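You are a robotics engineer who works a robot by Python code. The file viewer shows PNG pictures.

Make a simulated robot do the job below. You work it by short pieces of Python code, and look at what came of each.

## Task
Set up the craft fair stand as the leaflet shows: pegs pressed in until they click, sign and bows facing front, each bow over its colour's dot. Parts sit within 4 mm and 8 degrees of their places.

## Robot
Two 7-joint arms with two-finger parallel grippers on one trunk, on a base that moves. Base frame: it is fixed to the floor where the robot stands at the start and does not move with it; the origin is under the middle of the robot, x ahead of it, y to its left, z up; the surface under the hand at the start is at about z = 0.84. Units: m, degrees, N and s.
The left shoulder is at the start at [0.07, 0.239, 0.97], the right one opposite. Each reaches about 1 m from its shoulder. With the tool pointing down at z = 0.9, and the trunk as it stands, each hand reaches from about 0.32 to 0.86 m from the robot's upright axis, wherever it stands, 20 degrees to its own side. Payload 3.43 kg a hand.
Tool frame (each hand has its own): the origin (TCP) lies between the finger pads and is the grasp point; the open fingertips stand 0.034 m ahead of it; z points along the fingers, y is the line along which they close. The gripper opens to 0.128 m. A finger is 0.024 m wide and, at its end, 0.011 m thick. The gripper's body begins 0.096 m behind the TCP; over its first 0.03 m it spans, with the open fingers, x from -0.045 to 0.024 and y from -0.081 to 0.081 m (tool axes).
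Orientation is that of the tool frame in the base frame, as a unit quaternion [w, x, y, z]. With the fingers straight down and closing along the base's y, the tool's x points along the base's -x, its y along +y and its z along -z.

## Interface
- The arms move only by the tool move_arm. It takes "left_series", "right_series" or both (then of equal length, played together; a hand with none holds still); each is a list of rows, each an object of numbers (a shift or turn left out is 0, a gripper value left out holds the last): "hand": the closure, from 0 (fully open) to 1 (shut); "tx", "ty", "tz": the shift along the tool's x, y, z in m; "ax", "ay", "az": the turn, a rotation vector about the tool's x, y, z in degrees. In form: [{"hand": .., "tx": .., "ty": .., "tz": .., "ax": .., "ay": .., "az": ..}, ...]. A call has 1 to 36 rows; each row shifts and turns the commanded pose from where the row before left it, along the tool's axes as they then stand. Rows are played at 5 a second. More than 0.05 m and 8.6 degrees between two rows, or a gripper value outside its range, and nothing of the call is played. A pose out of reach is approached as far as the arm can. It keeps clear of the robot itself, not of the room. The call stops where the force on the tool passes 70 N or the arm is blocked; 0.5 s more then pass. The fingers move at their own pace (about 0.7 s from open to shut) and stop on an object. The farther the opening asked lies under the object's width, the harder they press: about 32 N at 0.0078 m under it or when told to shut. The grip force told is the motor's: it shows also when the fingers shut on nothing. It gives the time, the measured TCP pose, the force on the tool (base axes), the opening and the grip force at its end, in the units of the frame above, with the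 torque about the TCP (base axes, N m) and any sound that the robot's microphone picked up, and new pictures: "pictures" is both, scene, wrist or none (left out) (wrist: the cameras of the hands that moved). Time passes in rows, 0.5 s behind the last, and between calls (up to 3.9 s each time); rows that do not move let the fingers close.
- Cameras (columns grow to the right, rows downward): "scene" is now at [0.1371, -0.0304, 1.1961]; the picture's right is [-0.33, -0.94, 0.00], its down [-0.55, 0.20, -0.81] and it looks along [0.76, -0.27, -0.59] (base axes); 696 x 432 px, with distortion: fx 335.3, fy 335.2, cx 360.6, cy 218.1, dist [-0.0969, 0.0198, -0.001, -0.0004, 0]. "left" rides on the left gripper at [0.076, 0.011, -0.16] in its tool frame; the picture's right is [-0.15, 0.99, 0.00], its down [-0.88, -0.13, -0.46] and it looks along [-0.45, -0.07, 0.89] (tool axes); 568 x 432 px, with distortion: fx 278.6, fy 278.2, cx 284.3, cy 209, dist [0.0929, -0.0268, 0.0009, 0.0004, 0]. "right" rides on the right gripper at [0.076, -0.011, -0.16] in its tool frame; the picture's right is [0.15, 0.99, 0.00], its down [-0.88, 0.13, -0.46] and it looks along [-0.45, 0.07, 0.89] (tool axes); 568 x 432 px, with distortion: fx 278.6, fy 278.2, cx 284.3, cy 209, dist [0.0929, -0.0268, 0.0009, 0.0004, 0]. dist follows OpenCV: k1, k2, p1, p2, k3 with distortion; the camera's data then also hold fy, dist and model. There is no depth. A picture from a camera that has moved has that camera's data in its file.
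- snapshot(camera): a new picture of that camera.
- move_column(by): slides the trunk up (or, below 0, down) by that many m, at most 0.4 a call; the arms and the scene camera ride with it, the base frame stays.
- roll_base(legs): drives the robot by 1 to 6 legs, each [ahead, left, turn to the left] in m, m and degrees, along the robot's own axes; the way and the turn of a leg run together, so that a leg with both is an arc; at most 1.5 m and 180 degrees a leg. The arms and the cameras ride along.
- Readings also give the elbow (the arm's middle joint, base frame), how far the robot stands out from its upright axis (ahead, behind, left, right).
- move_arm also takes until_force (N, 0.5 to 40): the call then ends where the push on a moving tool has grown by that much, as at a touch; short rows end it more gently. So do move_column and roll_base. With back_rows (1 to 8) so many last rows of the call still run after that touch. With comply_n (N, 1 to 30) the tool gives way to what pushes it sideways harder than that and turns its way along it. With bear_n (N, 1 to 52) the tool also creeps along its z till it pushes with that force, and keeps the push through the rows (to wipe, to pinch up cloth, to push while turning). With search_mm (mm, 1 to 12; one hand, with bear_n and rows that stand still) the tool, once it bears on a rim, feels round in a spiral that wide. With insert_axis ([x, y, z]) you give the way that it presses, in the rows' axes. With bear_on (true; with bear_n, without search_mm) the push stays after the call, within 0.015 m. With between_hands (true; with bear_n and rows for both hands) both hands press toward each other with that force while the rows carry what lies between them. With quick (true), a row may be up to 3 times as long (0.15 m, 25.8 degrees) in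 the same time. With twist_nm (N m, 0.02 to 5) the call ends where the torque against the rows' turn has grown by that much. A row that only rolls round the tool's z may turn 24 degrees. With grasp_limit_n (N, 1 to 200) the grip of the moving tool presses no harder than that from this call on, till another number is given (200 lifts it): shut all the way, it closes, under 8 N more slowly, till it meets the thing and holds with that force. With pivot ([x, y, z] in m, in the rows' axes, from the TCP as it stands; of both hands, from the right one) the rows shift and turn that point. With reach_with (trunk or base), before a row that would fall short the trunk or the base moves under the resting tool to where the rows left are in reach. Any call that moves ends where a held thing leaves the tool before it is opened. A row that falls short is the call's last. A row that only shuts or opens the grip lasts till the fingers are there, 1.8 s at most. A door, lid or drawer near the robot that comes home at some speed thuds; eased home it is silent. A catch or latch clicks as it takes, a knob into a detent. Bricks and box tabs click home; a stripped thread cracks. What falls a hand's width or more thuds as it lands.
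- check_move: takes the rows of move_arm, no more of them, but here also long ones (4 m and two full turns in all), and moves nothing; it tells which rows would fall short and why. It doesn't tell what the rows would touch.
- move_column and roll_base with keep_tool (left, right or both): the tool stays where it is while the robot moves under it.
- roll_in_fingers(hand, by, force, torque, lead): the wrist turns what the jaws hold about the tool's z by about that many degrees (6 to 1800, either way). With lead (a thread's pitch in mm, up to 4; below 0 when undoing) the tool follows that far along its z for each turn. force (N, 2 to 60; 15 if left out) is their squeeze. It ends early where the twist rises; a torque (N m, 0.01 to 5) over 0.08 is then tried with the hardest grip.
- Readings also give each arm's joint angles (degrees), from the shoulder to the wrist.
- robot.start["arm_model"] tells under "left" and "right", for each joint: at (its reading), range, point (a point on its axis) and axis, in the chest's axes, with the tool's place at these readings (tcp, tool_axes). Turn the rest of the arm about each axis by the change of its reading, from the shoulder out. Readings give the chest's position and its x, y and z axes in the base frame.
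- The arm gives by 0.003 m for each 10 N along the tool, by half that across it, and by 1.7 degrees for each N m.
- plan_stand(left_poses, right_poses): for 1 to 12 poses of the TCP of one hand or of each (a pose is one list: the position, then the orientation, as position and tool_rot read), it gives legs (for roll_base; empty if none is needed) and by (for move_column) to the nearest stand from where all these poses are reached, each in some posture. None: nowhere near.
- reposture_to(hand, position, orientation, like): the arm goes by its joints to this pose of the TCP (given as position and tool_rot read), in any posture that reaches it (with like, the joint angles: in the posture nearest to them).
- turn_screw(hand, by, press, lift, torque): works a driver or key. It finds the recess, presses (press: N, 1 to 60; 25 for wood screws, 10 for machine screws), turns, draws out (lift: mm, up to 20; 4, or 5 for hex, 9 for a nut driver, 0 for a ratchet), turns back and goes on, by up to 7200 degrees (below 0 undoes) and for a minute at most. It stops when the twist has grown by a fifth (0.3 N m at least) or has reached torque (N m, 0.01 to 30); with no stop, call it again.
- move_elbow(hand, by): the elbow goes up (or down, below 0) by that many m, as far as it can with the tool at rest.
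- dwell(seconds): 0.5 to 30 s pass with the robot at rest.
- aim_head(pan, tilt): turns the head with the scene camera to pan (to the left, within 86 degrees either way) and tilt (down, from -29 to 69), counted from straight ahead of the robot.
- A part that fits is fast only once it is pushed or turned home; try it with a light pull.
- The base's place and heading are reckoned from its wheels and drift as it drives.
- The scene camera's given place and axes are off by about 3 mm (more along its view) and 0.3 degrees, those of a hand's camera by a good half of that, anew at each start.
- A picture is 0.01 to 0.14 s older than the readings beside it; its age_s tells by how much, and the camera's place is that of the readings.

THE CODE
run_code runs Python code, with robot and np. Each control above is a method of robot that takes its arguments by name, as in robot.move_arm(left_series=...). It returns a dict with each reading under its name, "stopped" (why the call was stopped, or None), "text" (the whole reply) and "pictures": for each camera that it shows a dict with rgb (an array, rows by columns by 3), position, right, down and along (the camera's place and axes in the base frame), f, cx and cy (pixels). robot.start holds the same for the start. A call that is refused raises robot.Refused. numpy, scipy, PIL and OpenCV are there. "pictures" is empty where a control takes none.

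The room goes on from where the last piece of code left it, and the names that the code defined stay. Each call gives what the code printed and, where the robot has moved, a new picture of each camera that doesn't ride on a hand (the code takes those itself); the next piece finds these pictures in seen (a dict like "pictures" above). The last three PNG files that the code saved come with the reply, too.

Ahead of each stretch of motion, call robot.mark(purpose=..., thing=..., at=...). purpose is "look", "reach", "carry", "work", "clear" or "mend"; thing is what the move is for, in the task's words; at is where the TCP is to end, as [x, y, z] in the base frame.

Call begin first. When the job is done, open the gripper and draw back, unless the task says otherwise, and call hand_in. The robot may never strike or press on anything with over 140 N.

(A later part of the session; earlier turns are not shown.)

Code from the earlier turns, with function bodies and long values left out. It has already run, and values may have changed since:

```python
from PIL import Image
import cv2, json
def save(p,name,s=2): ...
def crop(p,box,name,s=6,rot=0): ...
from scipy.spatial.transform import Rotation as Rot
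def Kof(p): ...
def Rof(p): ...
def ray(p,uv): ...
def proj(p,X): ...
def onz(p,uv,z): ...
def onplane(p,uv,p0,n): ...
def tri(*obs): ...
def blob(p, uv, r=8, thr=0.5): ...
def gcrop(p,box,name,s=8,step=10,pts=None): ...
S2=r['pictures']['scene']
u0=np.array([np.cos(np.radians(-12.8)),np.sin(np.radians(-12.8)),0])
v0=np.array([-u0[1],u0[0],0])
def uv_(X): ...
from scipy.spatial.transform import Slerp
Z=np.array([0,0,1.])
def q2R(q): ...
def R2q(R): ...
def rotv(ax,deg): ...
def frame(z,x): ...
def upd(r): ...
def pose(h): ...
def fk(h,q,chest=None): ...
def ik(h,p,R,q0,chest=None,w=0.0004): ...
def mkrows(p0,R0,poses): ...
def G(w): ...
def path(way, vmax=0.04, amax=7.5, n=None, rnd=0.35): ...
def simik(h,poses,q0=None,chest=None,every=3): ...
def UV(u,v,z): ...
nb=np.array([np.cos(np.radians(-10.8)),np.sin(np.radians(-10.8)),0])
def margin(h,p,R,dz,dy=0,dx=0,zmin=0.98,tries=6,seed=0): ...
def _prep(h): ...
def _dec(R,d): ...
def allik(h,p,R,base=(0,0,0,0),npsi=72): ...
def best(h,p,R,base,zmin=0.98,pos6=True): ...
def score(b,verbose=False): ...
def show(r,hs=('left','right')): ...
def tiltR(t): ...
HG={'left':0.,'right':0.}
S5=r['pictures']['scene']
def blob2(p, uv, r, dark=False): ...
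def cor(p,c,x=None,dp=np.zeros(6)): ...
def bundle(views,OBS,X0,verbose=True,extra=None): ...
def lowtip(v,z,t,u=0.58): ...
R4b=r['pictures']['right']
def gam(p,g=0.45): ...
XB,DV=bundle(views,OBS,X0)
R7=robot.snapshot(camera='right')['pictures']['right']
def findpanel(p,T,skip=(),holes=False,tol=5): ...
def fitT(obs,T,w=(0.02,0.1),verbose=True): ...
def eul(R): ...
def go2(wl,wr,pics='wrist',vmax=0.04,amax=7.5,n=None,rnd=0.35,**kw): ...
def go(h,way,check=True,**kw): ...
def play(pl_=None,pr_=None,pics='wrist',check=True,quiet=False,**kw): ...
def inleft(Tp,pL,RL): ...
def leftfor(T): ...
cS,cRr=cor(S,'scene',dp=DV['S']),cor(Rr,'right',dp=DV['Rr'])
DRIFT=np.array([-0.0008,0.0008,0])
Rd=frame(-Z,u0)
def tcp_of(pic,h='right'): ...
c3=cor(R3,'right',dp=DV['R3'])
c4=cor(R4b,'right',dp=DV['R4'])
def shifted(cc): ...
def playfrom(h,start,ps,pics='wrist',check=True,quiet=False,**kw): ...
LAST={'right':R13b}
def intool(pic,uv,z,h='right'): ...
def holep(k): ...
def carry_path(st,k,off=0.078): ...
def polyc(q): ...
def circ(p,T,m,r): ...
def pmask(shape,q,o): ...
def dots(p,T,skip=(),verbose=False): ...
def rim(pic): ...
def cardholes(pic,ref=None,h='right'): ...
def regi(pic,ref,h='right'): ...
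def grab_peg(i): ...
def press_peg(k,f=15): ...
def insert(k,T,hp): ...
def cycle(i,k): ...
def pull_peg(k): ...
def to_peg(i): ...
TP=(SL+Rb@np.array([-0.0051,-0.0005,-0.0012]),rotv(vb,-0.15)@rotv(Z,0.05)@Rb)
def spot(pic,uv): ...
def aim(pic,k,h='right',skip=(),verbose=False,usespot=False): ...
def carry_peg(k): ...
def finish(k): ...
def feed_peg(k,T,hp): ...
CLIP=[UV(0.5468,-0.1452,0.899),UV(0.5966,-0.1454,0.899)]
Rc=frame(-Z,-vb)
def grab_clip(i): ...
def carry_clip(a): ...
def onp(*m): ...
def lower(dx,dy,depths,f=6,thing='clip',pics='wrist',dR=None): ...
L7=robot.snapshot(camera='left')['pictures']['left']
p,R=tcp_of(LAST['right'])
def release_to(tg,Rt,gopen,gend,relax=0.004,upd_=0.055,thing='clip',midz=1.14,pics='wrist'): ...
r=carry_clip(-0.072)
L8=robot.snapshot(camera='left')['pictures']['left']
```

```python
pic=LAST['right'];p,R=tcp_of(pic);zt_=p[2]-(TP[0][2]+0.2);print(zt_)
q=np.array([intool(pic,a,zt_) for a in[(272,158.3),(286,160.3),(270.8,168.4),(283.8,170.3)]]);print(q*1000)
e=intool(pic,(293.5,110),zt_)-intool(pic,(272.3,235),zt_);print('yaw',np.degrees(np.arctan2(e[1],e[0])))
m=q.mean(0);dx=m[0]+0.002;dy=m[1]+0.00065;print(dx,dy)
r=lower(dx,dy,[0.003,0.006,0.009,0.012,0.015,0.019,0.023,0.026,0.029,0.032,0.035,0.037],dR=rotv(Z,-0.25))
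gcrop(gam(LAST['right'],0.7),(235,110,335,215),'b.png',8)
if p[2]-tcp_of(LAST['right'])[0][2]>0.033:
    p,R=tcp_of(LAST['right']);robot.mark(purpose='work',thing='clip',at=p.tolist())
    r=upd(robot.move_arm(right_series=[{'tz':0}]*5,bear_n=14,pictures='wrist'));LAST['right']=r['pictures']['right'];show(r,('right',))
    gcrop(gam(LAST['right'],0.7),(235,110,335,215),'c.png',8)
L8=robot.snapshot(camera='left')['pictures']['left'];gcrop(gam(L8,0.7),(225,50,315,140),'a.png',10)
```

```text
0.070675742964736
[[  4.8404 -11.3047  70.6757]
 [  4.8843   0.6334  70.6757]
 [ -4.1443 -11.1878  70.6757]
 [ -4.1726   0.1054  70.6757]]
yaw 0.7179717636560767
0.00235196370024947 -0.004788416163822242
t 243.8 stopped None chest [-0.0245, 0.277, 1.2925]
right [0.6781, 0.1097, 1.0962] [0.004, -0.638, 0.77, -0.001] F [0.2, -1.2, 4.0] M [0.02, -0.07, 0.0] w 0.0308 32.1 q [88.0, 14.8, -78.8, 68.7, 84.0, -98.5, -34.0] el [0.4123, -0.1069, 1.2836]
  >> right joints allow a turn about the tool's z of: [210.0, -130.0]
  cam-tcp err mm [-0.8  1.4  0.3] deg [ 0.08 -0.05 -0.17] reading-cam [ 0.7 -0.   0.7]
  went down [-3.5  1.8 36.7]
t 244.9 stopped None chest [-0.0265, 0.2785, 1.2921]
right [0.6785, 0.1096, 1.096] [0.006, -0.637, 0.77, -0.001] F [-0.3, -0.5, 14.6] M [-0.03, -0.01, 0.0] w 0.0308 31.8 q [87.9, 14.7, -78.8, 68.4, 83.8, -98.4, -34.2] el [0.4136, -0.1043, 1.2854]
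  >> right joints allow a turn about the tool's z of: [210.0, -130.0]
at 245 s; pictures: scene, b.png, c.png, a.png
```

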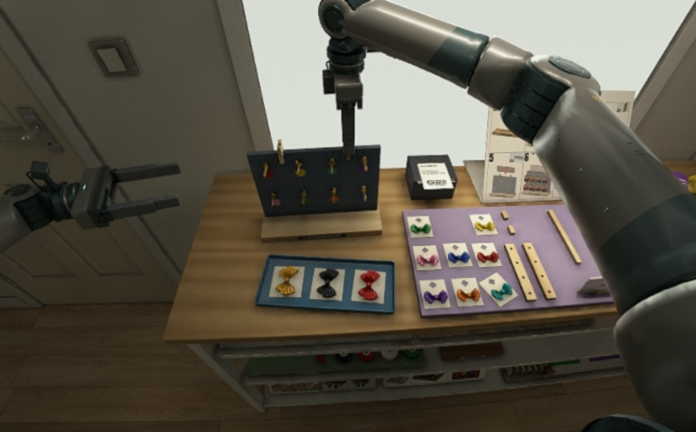

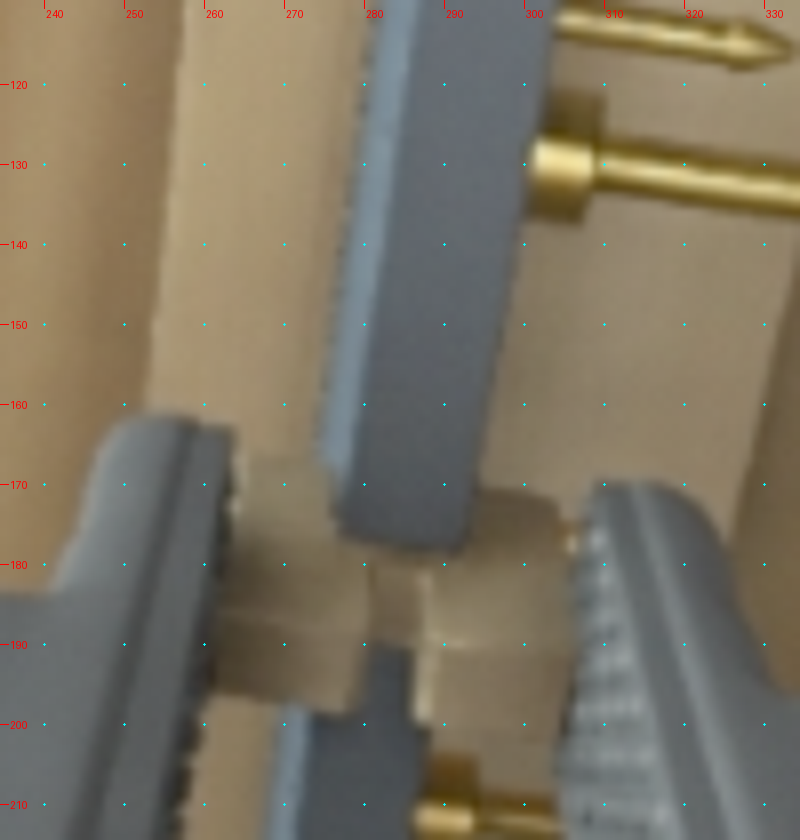

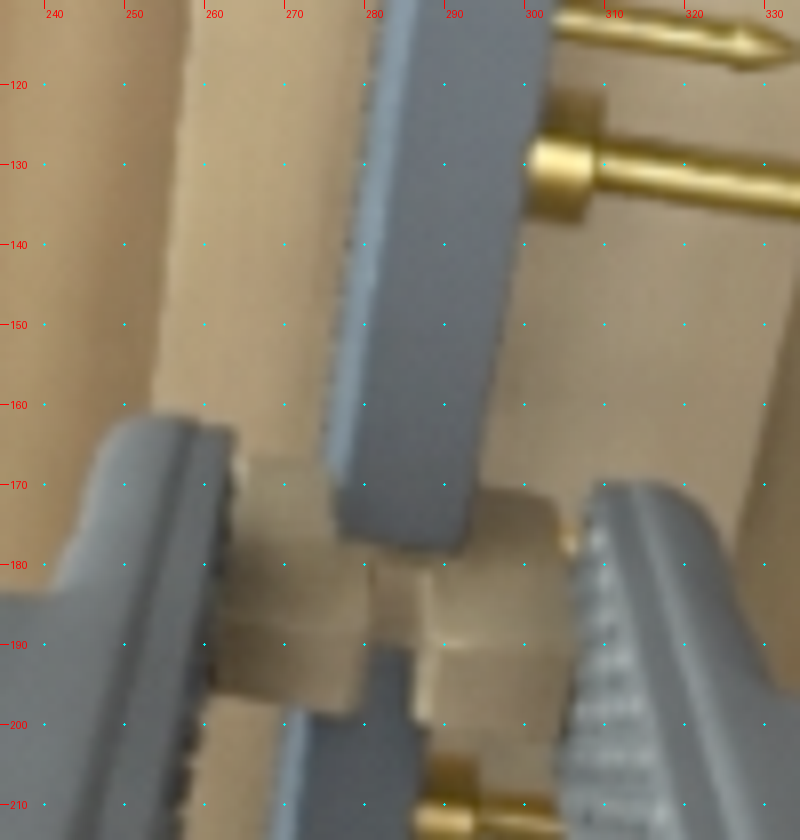

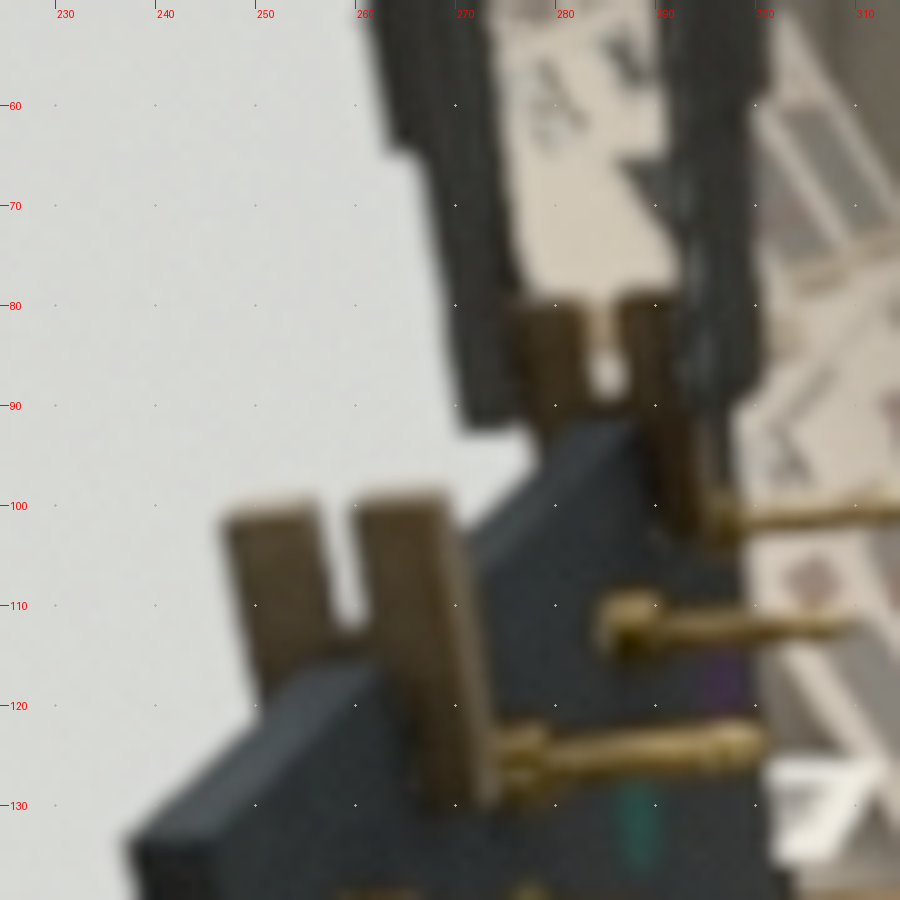

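```python
gcrop(gam(S5,0.8),(420,250,560,330),'a.png',10,step=5)
# rectify leaflet from the best views
cS5=cor(S5,'scene',dp=DV['S5']);cS2=cor(S2,'scene',dp=DV['S2'])
LBL=tri((cS,(384.5,202.5)),(cRr,(332.5,215)))[0];LTL=tri((cS,(375,41.5)),(cS2,(79,106.5)),(cS5,(270.7,91)))[0];LTR=tri((cS2,(289.5,76.5)),(cS5,(451,67)))[0]
ex=(LTR-LTL);ey=(LBL-LTL);print(np.linalg.norm(ex),np.linalg.norm(ey),ex@ey)
def rect(c,x0,x1,y0,y1,W):
    H=int(W*(y1-y0)*np.linalg.norm(ey)/((x1-x0)*np.linalg.norm(ex)));X,Y=np.meshgrid(np.linspace(x0,x1,W),np.linspace(y0,y1,H))
    uv=proj(c,LTL+X.reshape(-1,1)*ex+Y.reshape(-1,1)*ey).reshape(H,W,2).astype(np.float32)
    return cv2.remap(c['rgb'],uv[...,0],uv[...,1],cv2.INTER_CUBIC)
Image.fromarray(np.vstack([rect(cS,0,1,0.5,1,1600),rect(cRr,0,1,0.5,1,1600),rect(cor(R7,'right'),0,1,0.5,1,1600)])).save('b.png')
```

```text
0.4302175907776023 0.30386681297627266 -0.0012287351824610032
at 245 s; pictures: a.png, b.png
```

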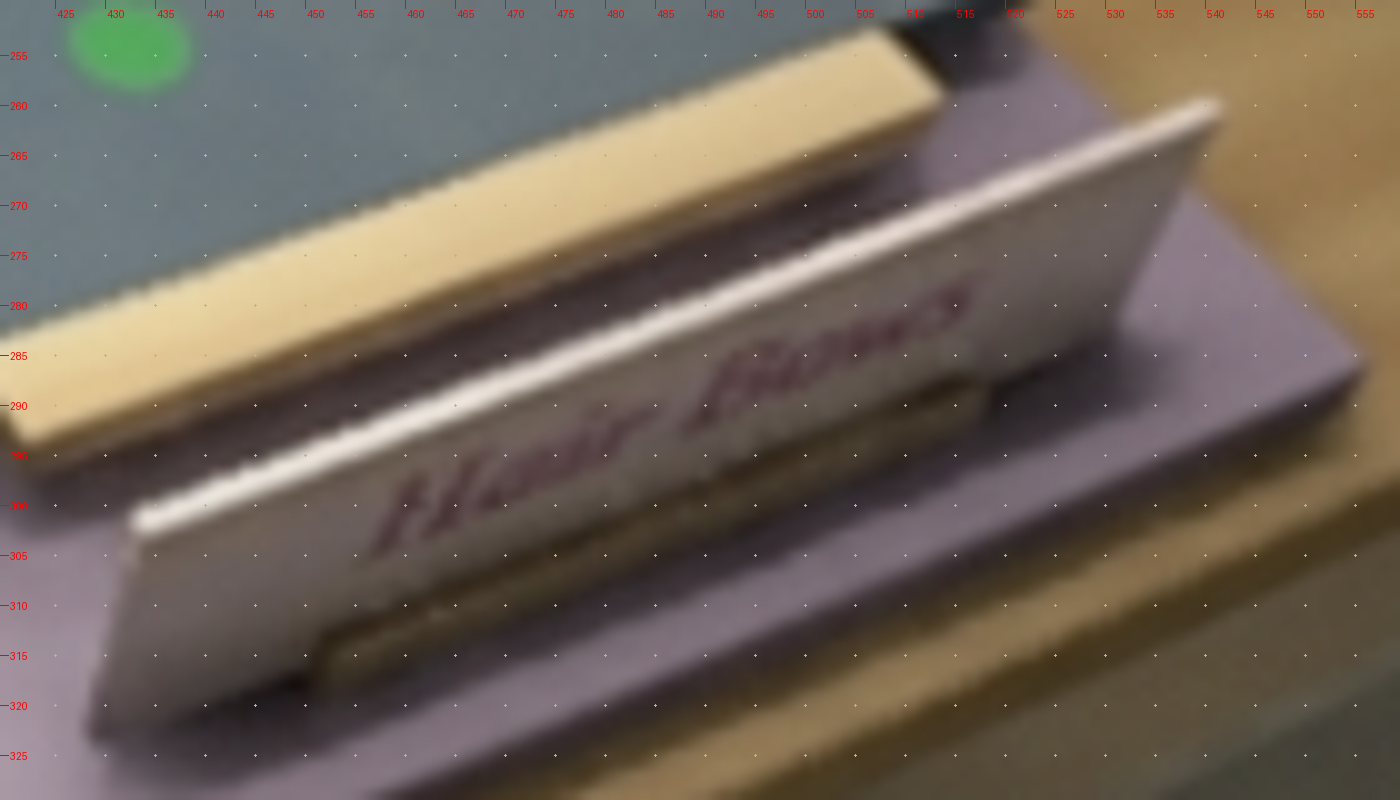

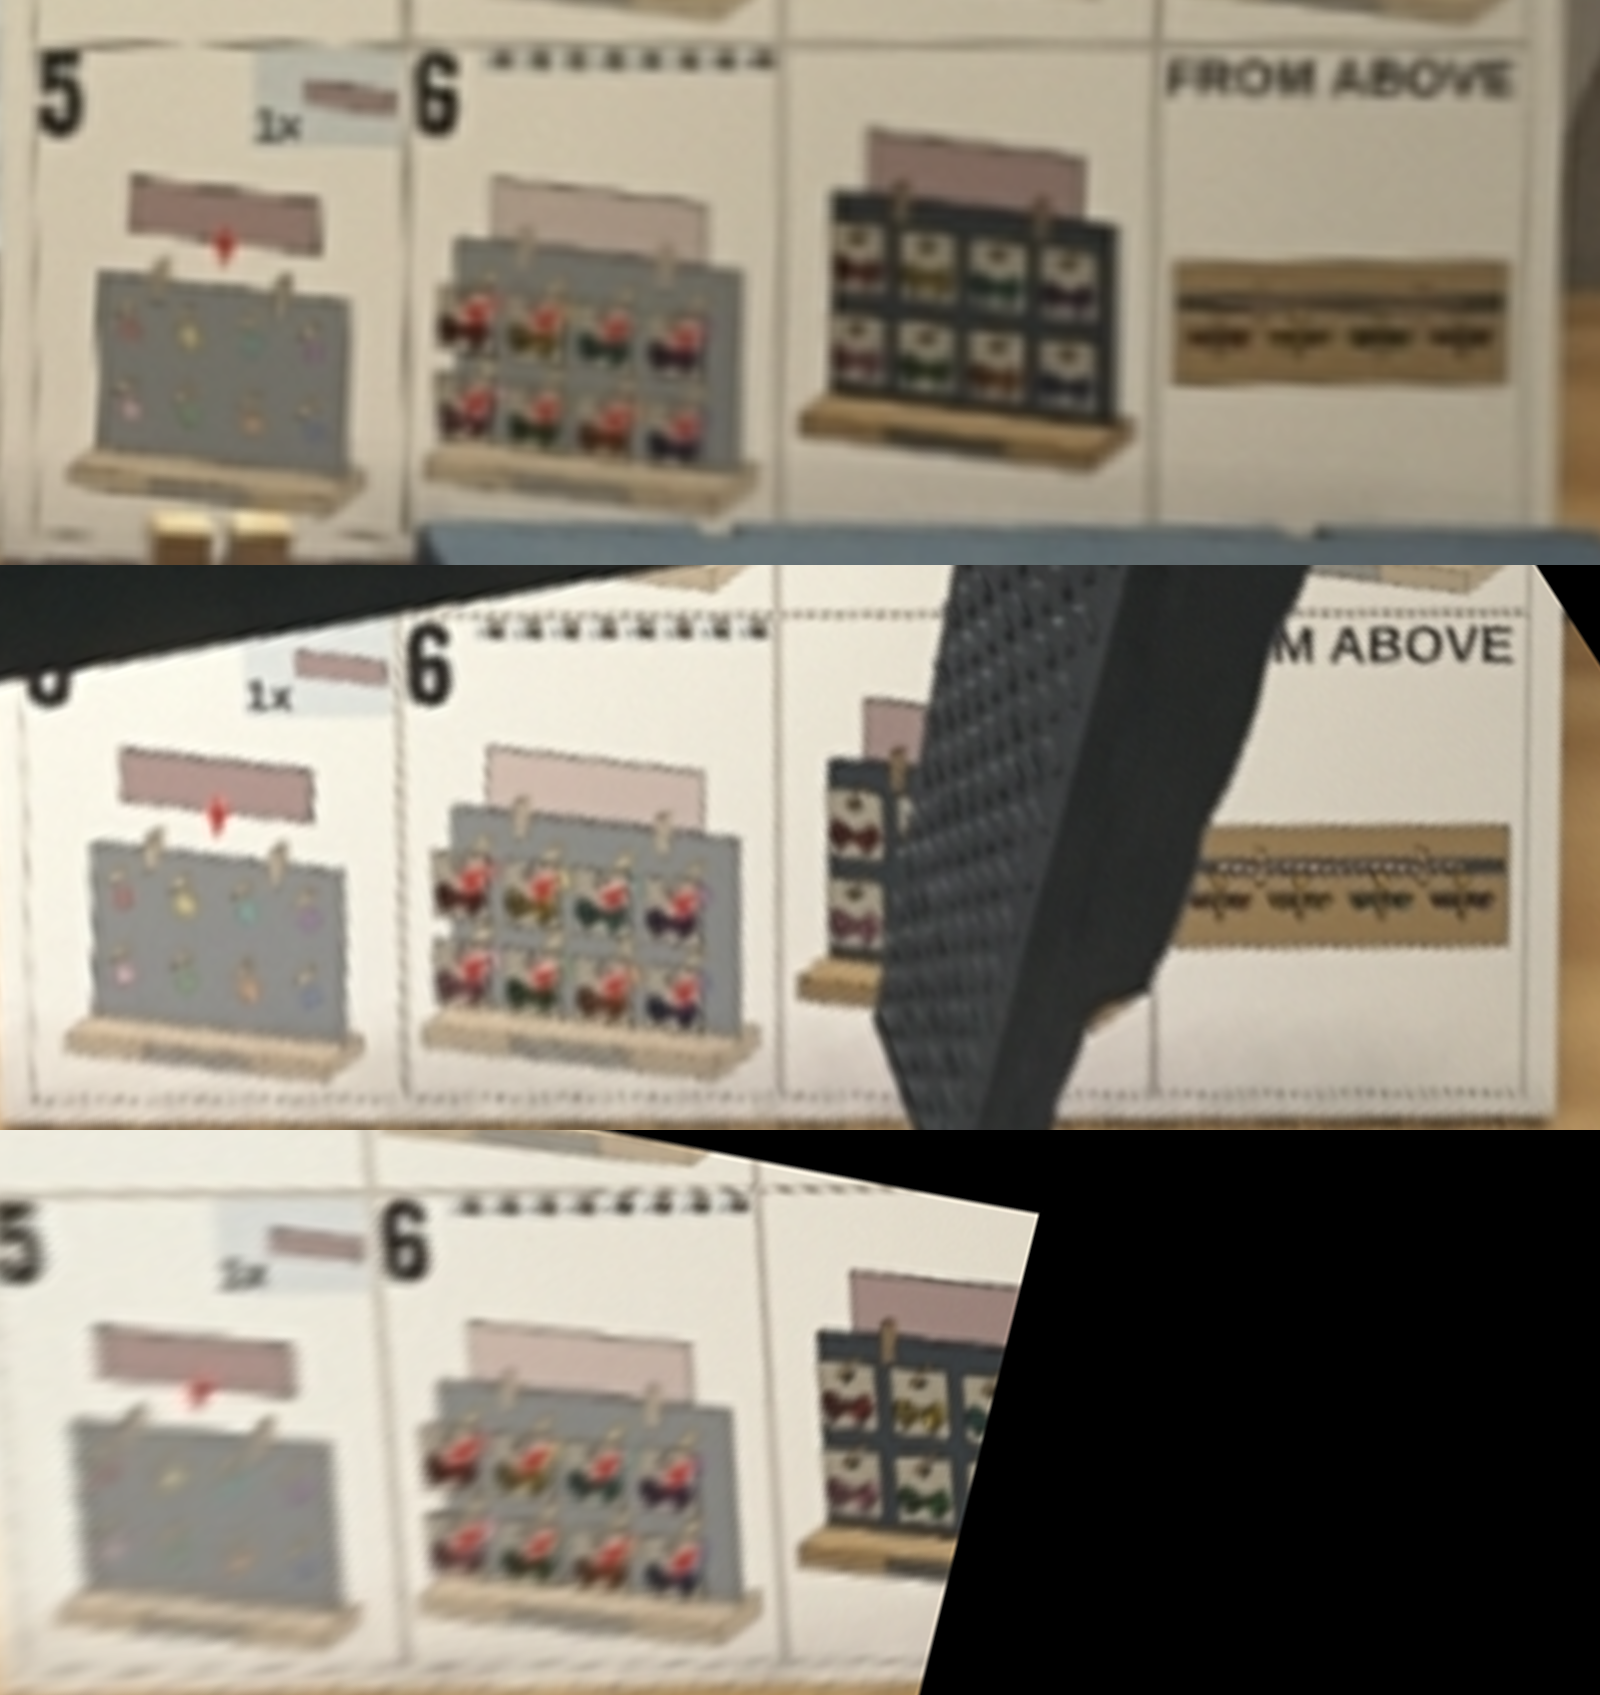

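```python
ims=[rect(c_,0.72,0.96,0.70,0.87,1200) for c_ in(cRr,cS,cor(R4b,'right'))]
Image.fromarray(np.vstack(ims)).save('b.png')
c7=cor(R7,'right')
SGL,e1=tri((cS,(545.5,284.2)),(cS2,(320.8,293)),(cS5,(433.3,301.8)),(c3,(193.7,211.7)),(c4,(240.7,232)));print(uv_(SGL),e1)
SGR,e2=tri((cS2,(425.8,227.5)),(cS5,(541.5,260)));print(uv_(SGR),e2,uv_(onz(cS2,(425.8,227.5),SGL[2])),uv_(onz(cS5,(541.5,260),SGL[2])))
print('bottom L',uv_(tri((cS,(530.5,317.3)),(cS2,(324.3,326.7)),(cS5,(428.7,324)))[0]),'bottom R',uv_(tri((cS,(672,297.5)),(cS5,(531,282.7)),(c3,(293,265)))[0]))
```

```text
[ 0.3664 -0.2385  0.9161] [0.0005, 0.0004, 0.0003, 0.0009, 0.0007]
[ 0.3668 -0.4615  0.9129] [0.0001, 0.0001] [ 0.3641 -0.4569  0.9161] [ 0.3649 -0.4583  0.9161]
bottom L [ 0.3626 -0.2368  0.8607] bottom R [ 0.3629 -0.4569  0.8572]
at 245 s; pictures: b.png
```

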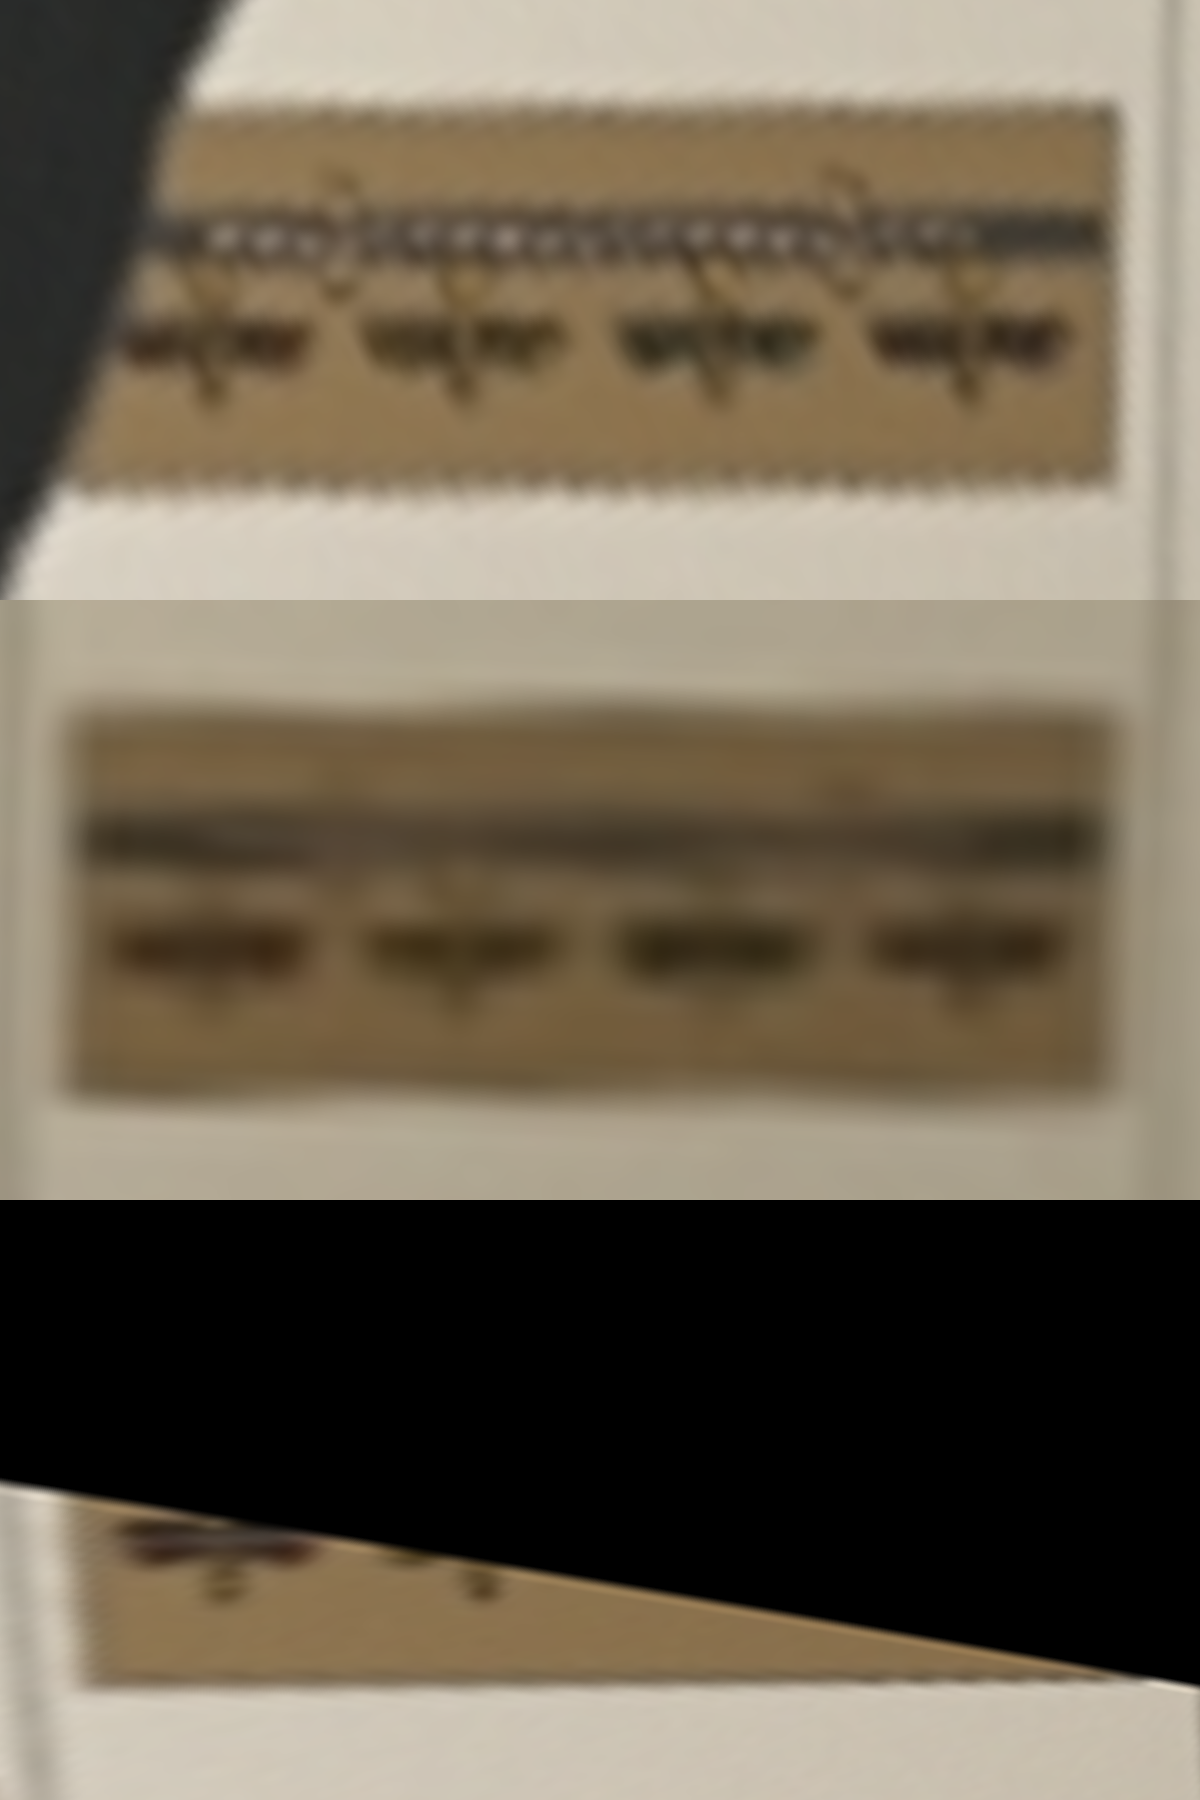

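```python
SG=UV(0.3655,-0.3488,0.915)+DRIFT;Rs_=frame(-Z,-v0)
r=release_to(SG+0.05*Z,Rs_,G(0.046),G(0.03),upd_=0.04,thing='sign',midz=1.10)
pic=LAST['right'];c=cor(pic,'right');save(pic,'a.png',2)
gcrop(gam(pic,1.2),(220,0,370,290),'b.png',5,pts=proj(c,[SG+s*v0+t*u0 for s in(-0.11,-0.05,0,0.05,0.11) for t in(-.002,.002)]))
```

```text
t 251.2 stopped None chest [-0.0265, 0.2748, 1.2948]
right [0.2822, -0.422, 0.9596] [0.0, -0.625, 0.78, 0.001] F [-0.1, -0.3, 0.8] M [-0.01, -0.02, 0.0] w 0.0298 0.1 q [61.5, 93.3, -78.6, 102.2, 87.9, -73.0, -75.9] el [-0.0424, -0.4, 1.2946]
  >> right joints allow a turn about the tool's z of: [240.0, -90.0]
  cam-tcp err mm [ 2.5 -3.8 -3.6] deg [0.02 0.23 0.06] reading-cam [ 1.3  2.1 -1.8]
at 251 s; pictures: scene, a.png, b.png
```

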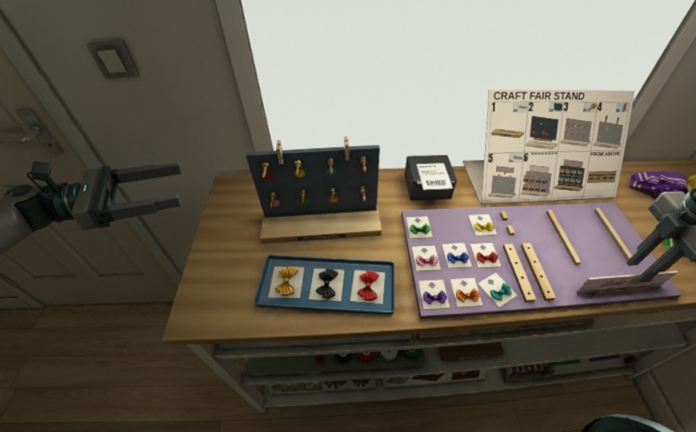

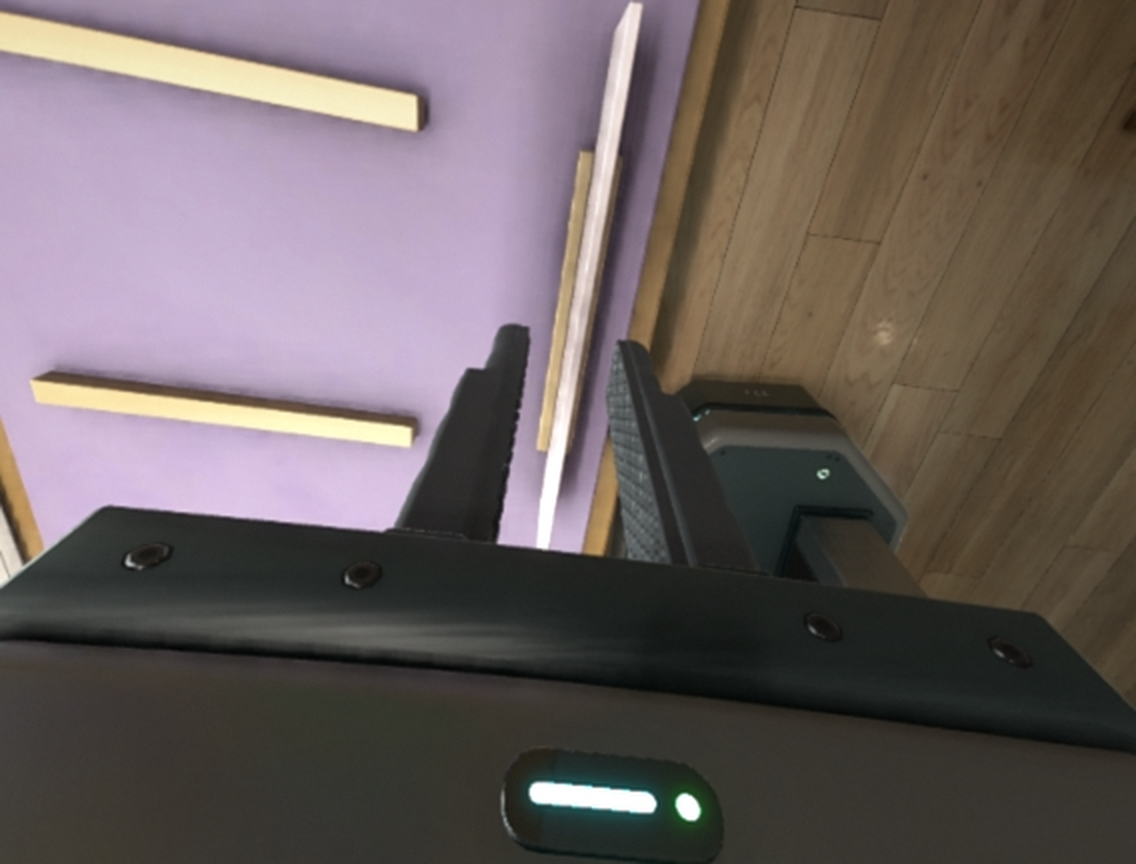

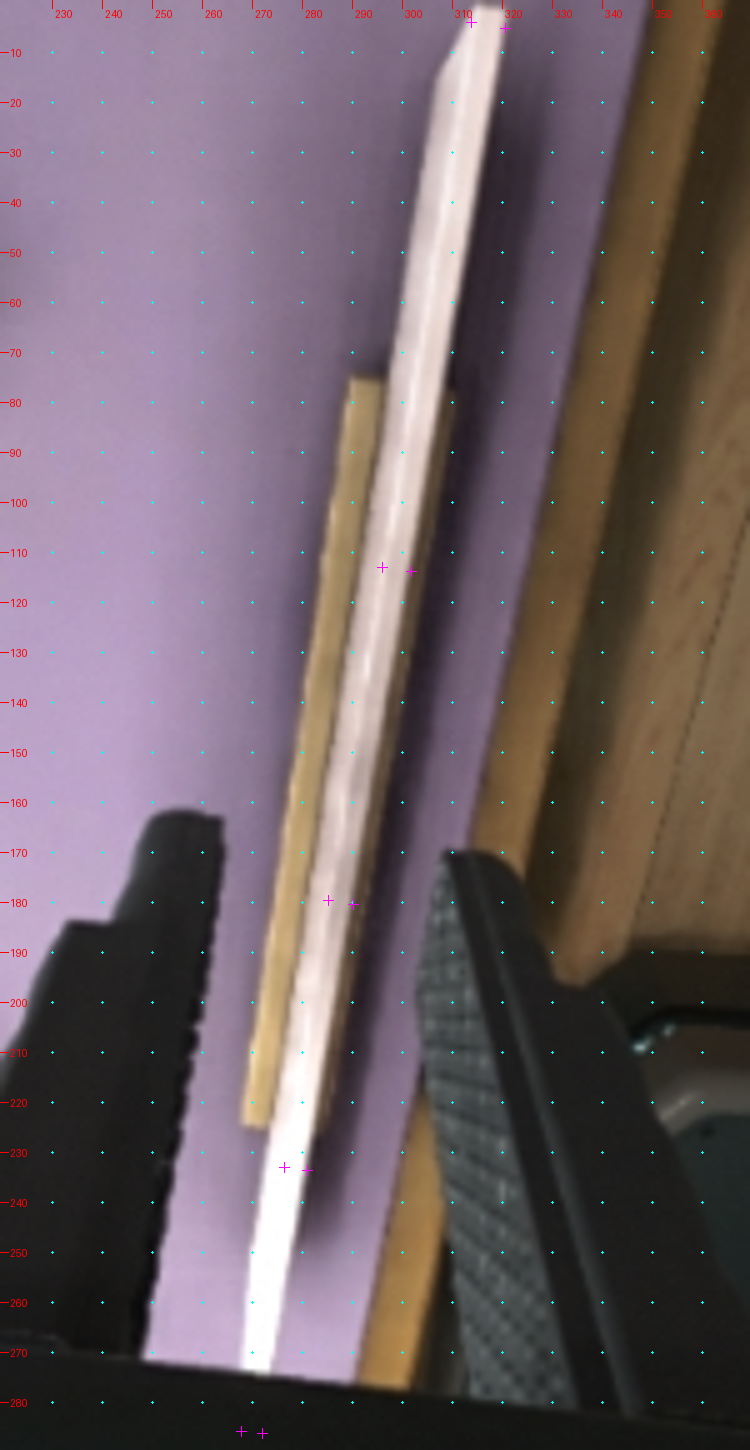

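```python
E=onz(c,(317.5,1.3),0.915);print(uv_(E),[uv_(onz(c,a,0.868)) for a in[(293,75.3),(271,225)]],uv_(onz(c,(275.5,250),0.915)))
SGc=UV(SG@u0+0.0002,E@v0+0.110,0.915);print(uv_(SGc),uv_(SG))
st=tcp_of(LAST['right']);tg=SGc+0.009*Z
robot.mark(purpose='reach',thing='sign',at=tg.tolist())
ps=path([(st[0],st[1],HG['right']),(tg+0.02*Z,Rs_,G(0.024)),(tg,Rs_,G(0.018))],n=4)
r=playfrom('right',st,ps+[(tg,Rs_,G(0.018)),(tg,Rs_,1.0)])
RS0=LAST['right']
assert 0.001<r['right_width']<0.006
st=tcp_of(LAST['right']);top=onp(0.006,0,0.2);tg=top+(0.020+0.012+0.066)*Z;up=st[0]+0.06*Z;mid=0.5*(up+tg);mid[2]=1.17
ps=path([(st[0],st[1],1),(up,st[1],1),(mid,Rc,1),(tg+0.025*Z-0.01*nb,Rc,1),(tg,Rc,1)],rnd=0.45)
robot.mark(purpose='carry',thing='sign',at=tg.tolist())
r=playfrom('right',st,ps,pics='both');S20=r['pictures']['scene']
save(LAST['right'],'a.png',2);gcrop(gam(LAST['right'],0.7),(245,0,365,280),'b.png',5)
L8=robot.snapshot(camera='left')['pictures']['left'];gcrop(gam(L8,0.7),(215,20,325,140),'c.png',9)
```

```text
[ 0.3647 -0.4597  0.915 ] [array([ 0.3708, -0.4191,  0.868 ]), array([ 0.3705, -0.2776,  0.868 ])] [ 0.365  -0.2804  0.915 ]
[ 0.3647 -0.3497  0.915 ] [ 0.3645 -0.3482  0.915 ]
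t 253.1 stopped None chest [-0.0274, 0.2745, 1.3029]
right [0.2789, -0.4196, 0.9219] [0.003, -0.625, 0.781, 0.0] F [0.5, -0.1, -0.1] M [0.03, -0.02, -0.05] w 0.0026 31.7 q [62.2, 91.7, -86.0, 100.9, 86.2, -66.2, -75.1] el [-0.0344, -0.3998, 1.2936]
  >> right joints allow a turn about the tool's z of: [240.0, -90.0]
  cam-tcp err mm [-0.7  1.3 -1.2] deg [ 0.08 -0.06 -0.03] reading-cam [ 1.3  0.8 -0.9]
t 258.9 stopped None chest [-0.0235, 0.278, 1.3027]
right [0.6896, 0.1874, 1.157] [0.0, -0.637, 0.771, -0.001] F [0.1, -0.8, -0.1] M [0.0, 0.01, -0.01] w 0.0026 31.5 q [94.9, 4.6, -82.6, 58.5, 89.9, -98.9, -33.0] el [0.4249, -0.0315, 1.3411]
  >> right joints allow a turn about the tool's z of: [200.0, -130.0]
  cam-tcp err mm [-2.9  5.  -1.4] deg [-0.07  0.04 -0.1 ] reading-cam [ 1.5  0.1 -1.1]
at 259 s; pictures: scene, a.png, b.png, c.png
```

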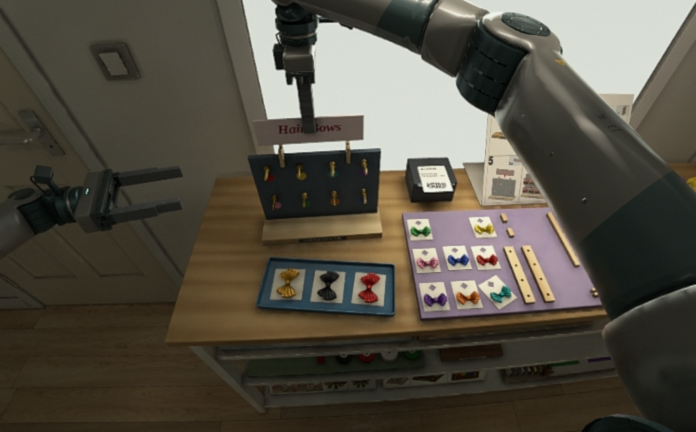

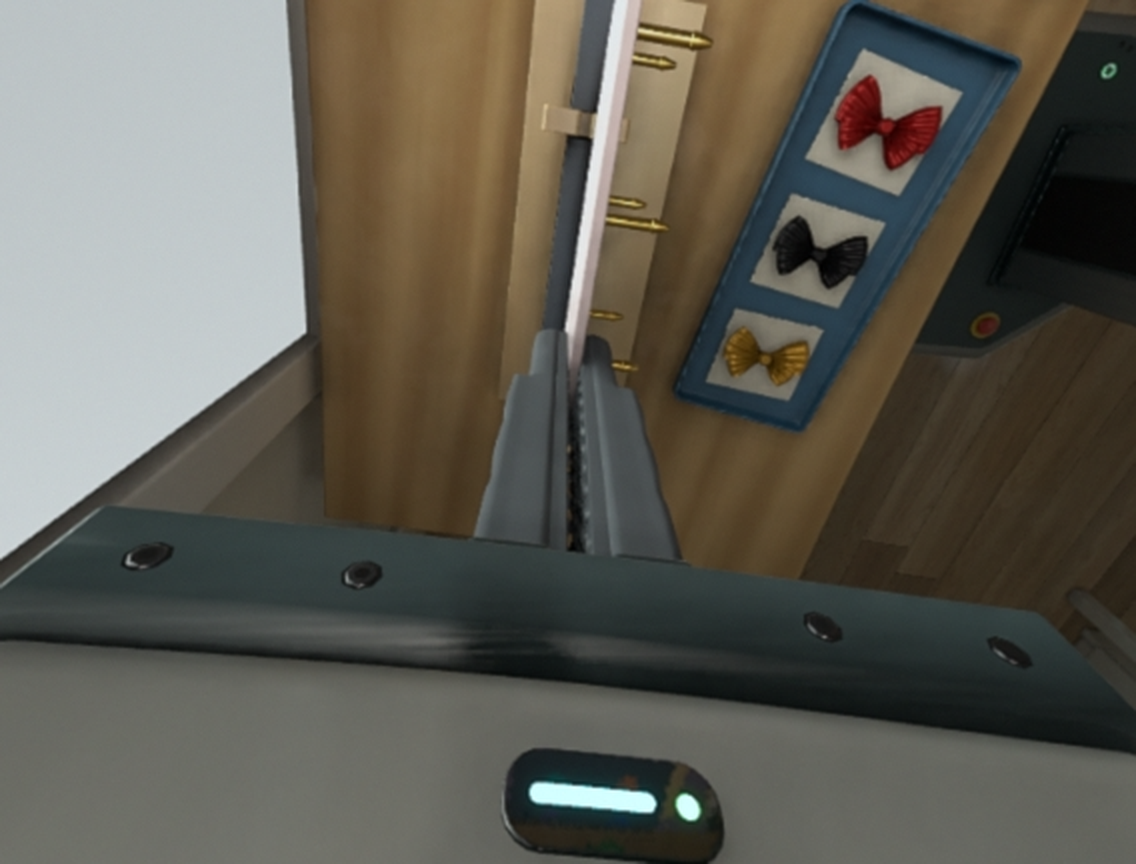

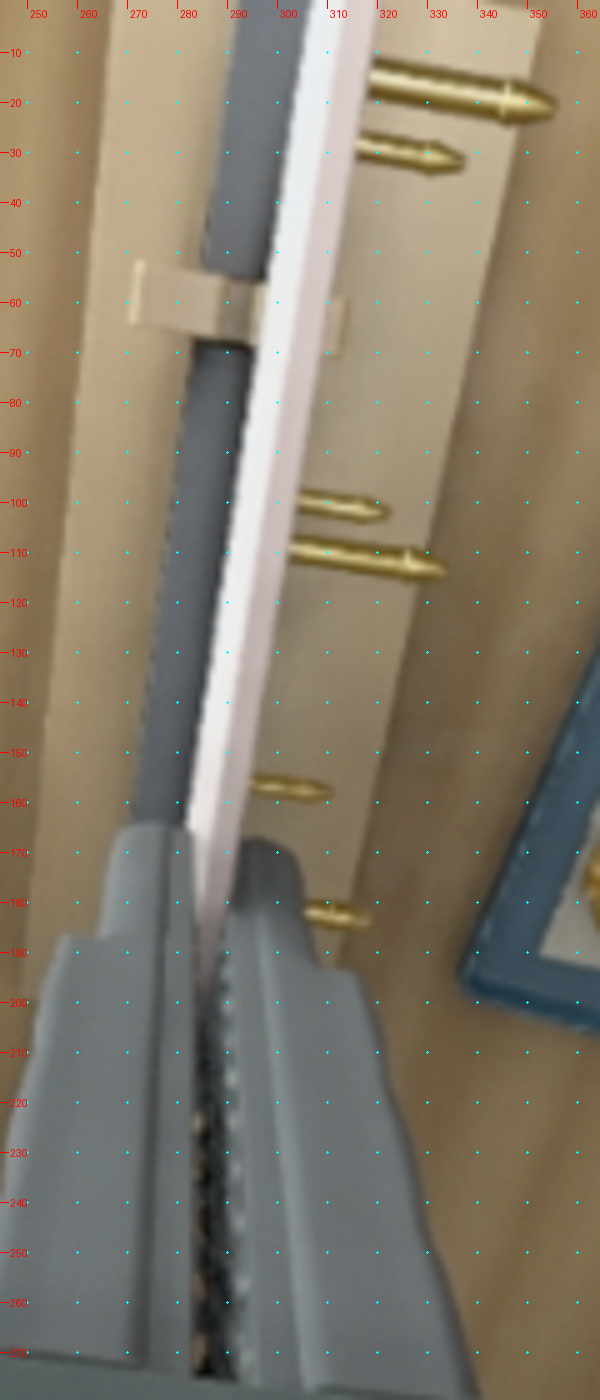

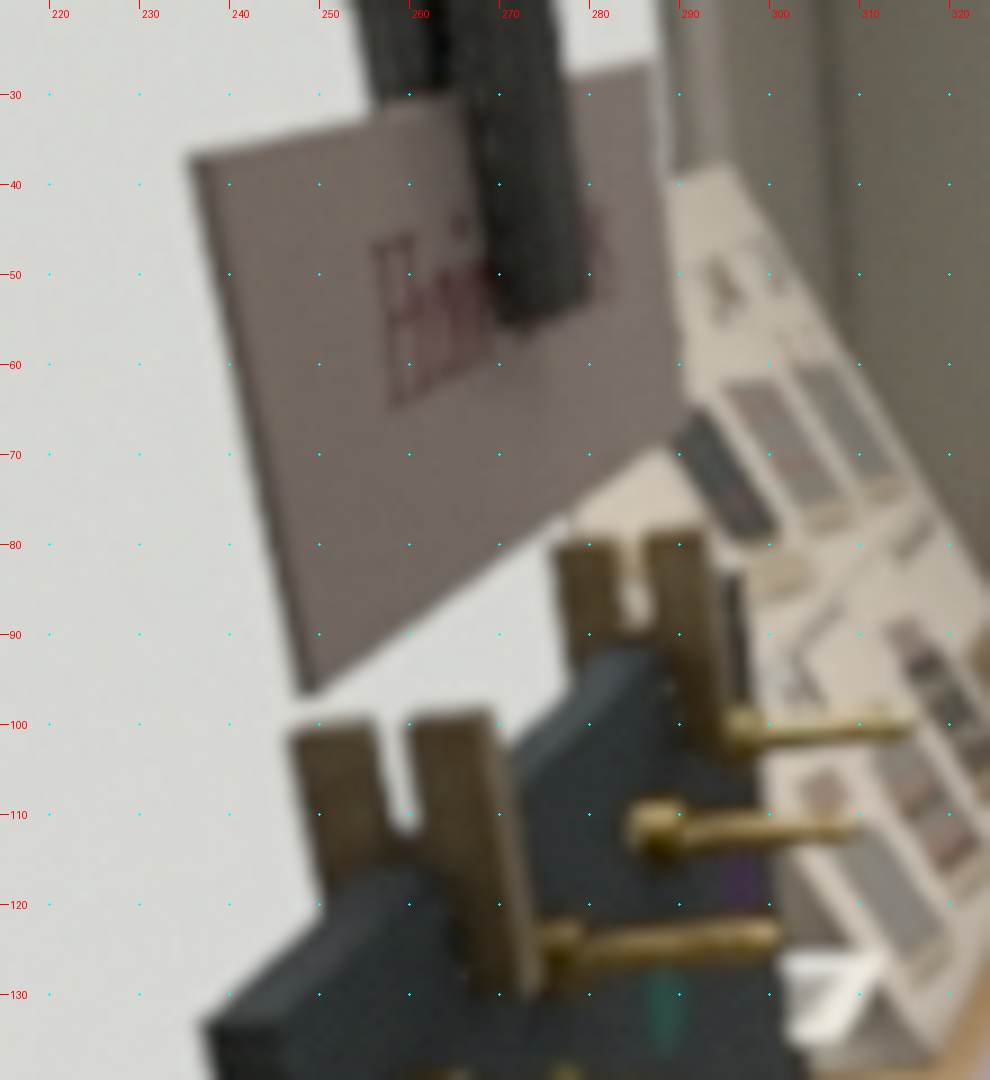

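```python
pic=LAST['right'];p,R=tcp_of(pic);zc=p[2]-(top[2]+0.020);print('clip top z',zc)
print('clip',[np.round(intool(pic,a,zc)*1000,1) for a in[(271,58),(313.3,64.5),(288.5,60.5),(271.3,51.7),(270.5,64.3)]])
print('sign bottom back edge',[np.round(intool(pic,a,0.066)*1000,1) for a in[(306.5,2),(297.3,61),(288.5,120),(282.3,163)]])
print('sign top front edge',[np.round(intool(pic,a,0.008)*1000,1) for a in[(320,2),(309.5,61),(299.7,120),(292.7,163)]])
print('panel back edge',[np.round(intool(pic,a,zc+0.02)*1000,1) for a in[(291.7,2),(281.5,80),(276,125),(271.3,162)]])
gcrop(gam(S20,0.8),(240,105,390,185),'a.png',11,step=5)
c20=cor(S20,'scene')
```

```text
clip top z 0.07664830092987995
clip [array([ 76.8, -21.4,  76.6]), array([77.3,  9.8, 76.6]), array([77.2, -8.6, 76.6]), array([ 80.7, -21.7,  76.6]), array([ 72.8, -21.3,  76.6])]
sign bottom back edge [array([110.1,  -2.4,  66. ]), array([77.7, -2.6, 66. ]), array([38.2, -2.6, 66. ]), array([ 3.6, -2.3, 66. ])]
sign top front edge [array([102.2,   1.5,   8. ]), array([78.2,  1.3,  8. ]), array([49. ,  1.4,  8. ]), array([23.3,  1.6,  8. ])]
panel back edge [array([113.2, -11.7,  96.6]), array([ 62.9, -11.9,  96.6]), array([ 27.2, -11.6,  96.6]), array([ -6.9, -11.5,  96.6])]
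at 259 s; pictures: a.png
```

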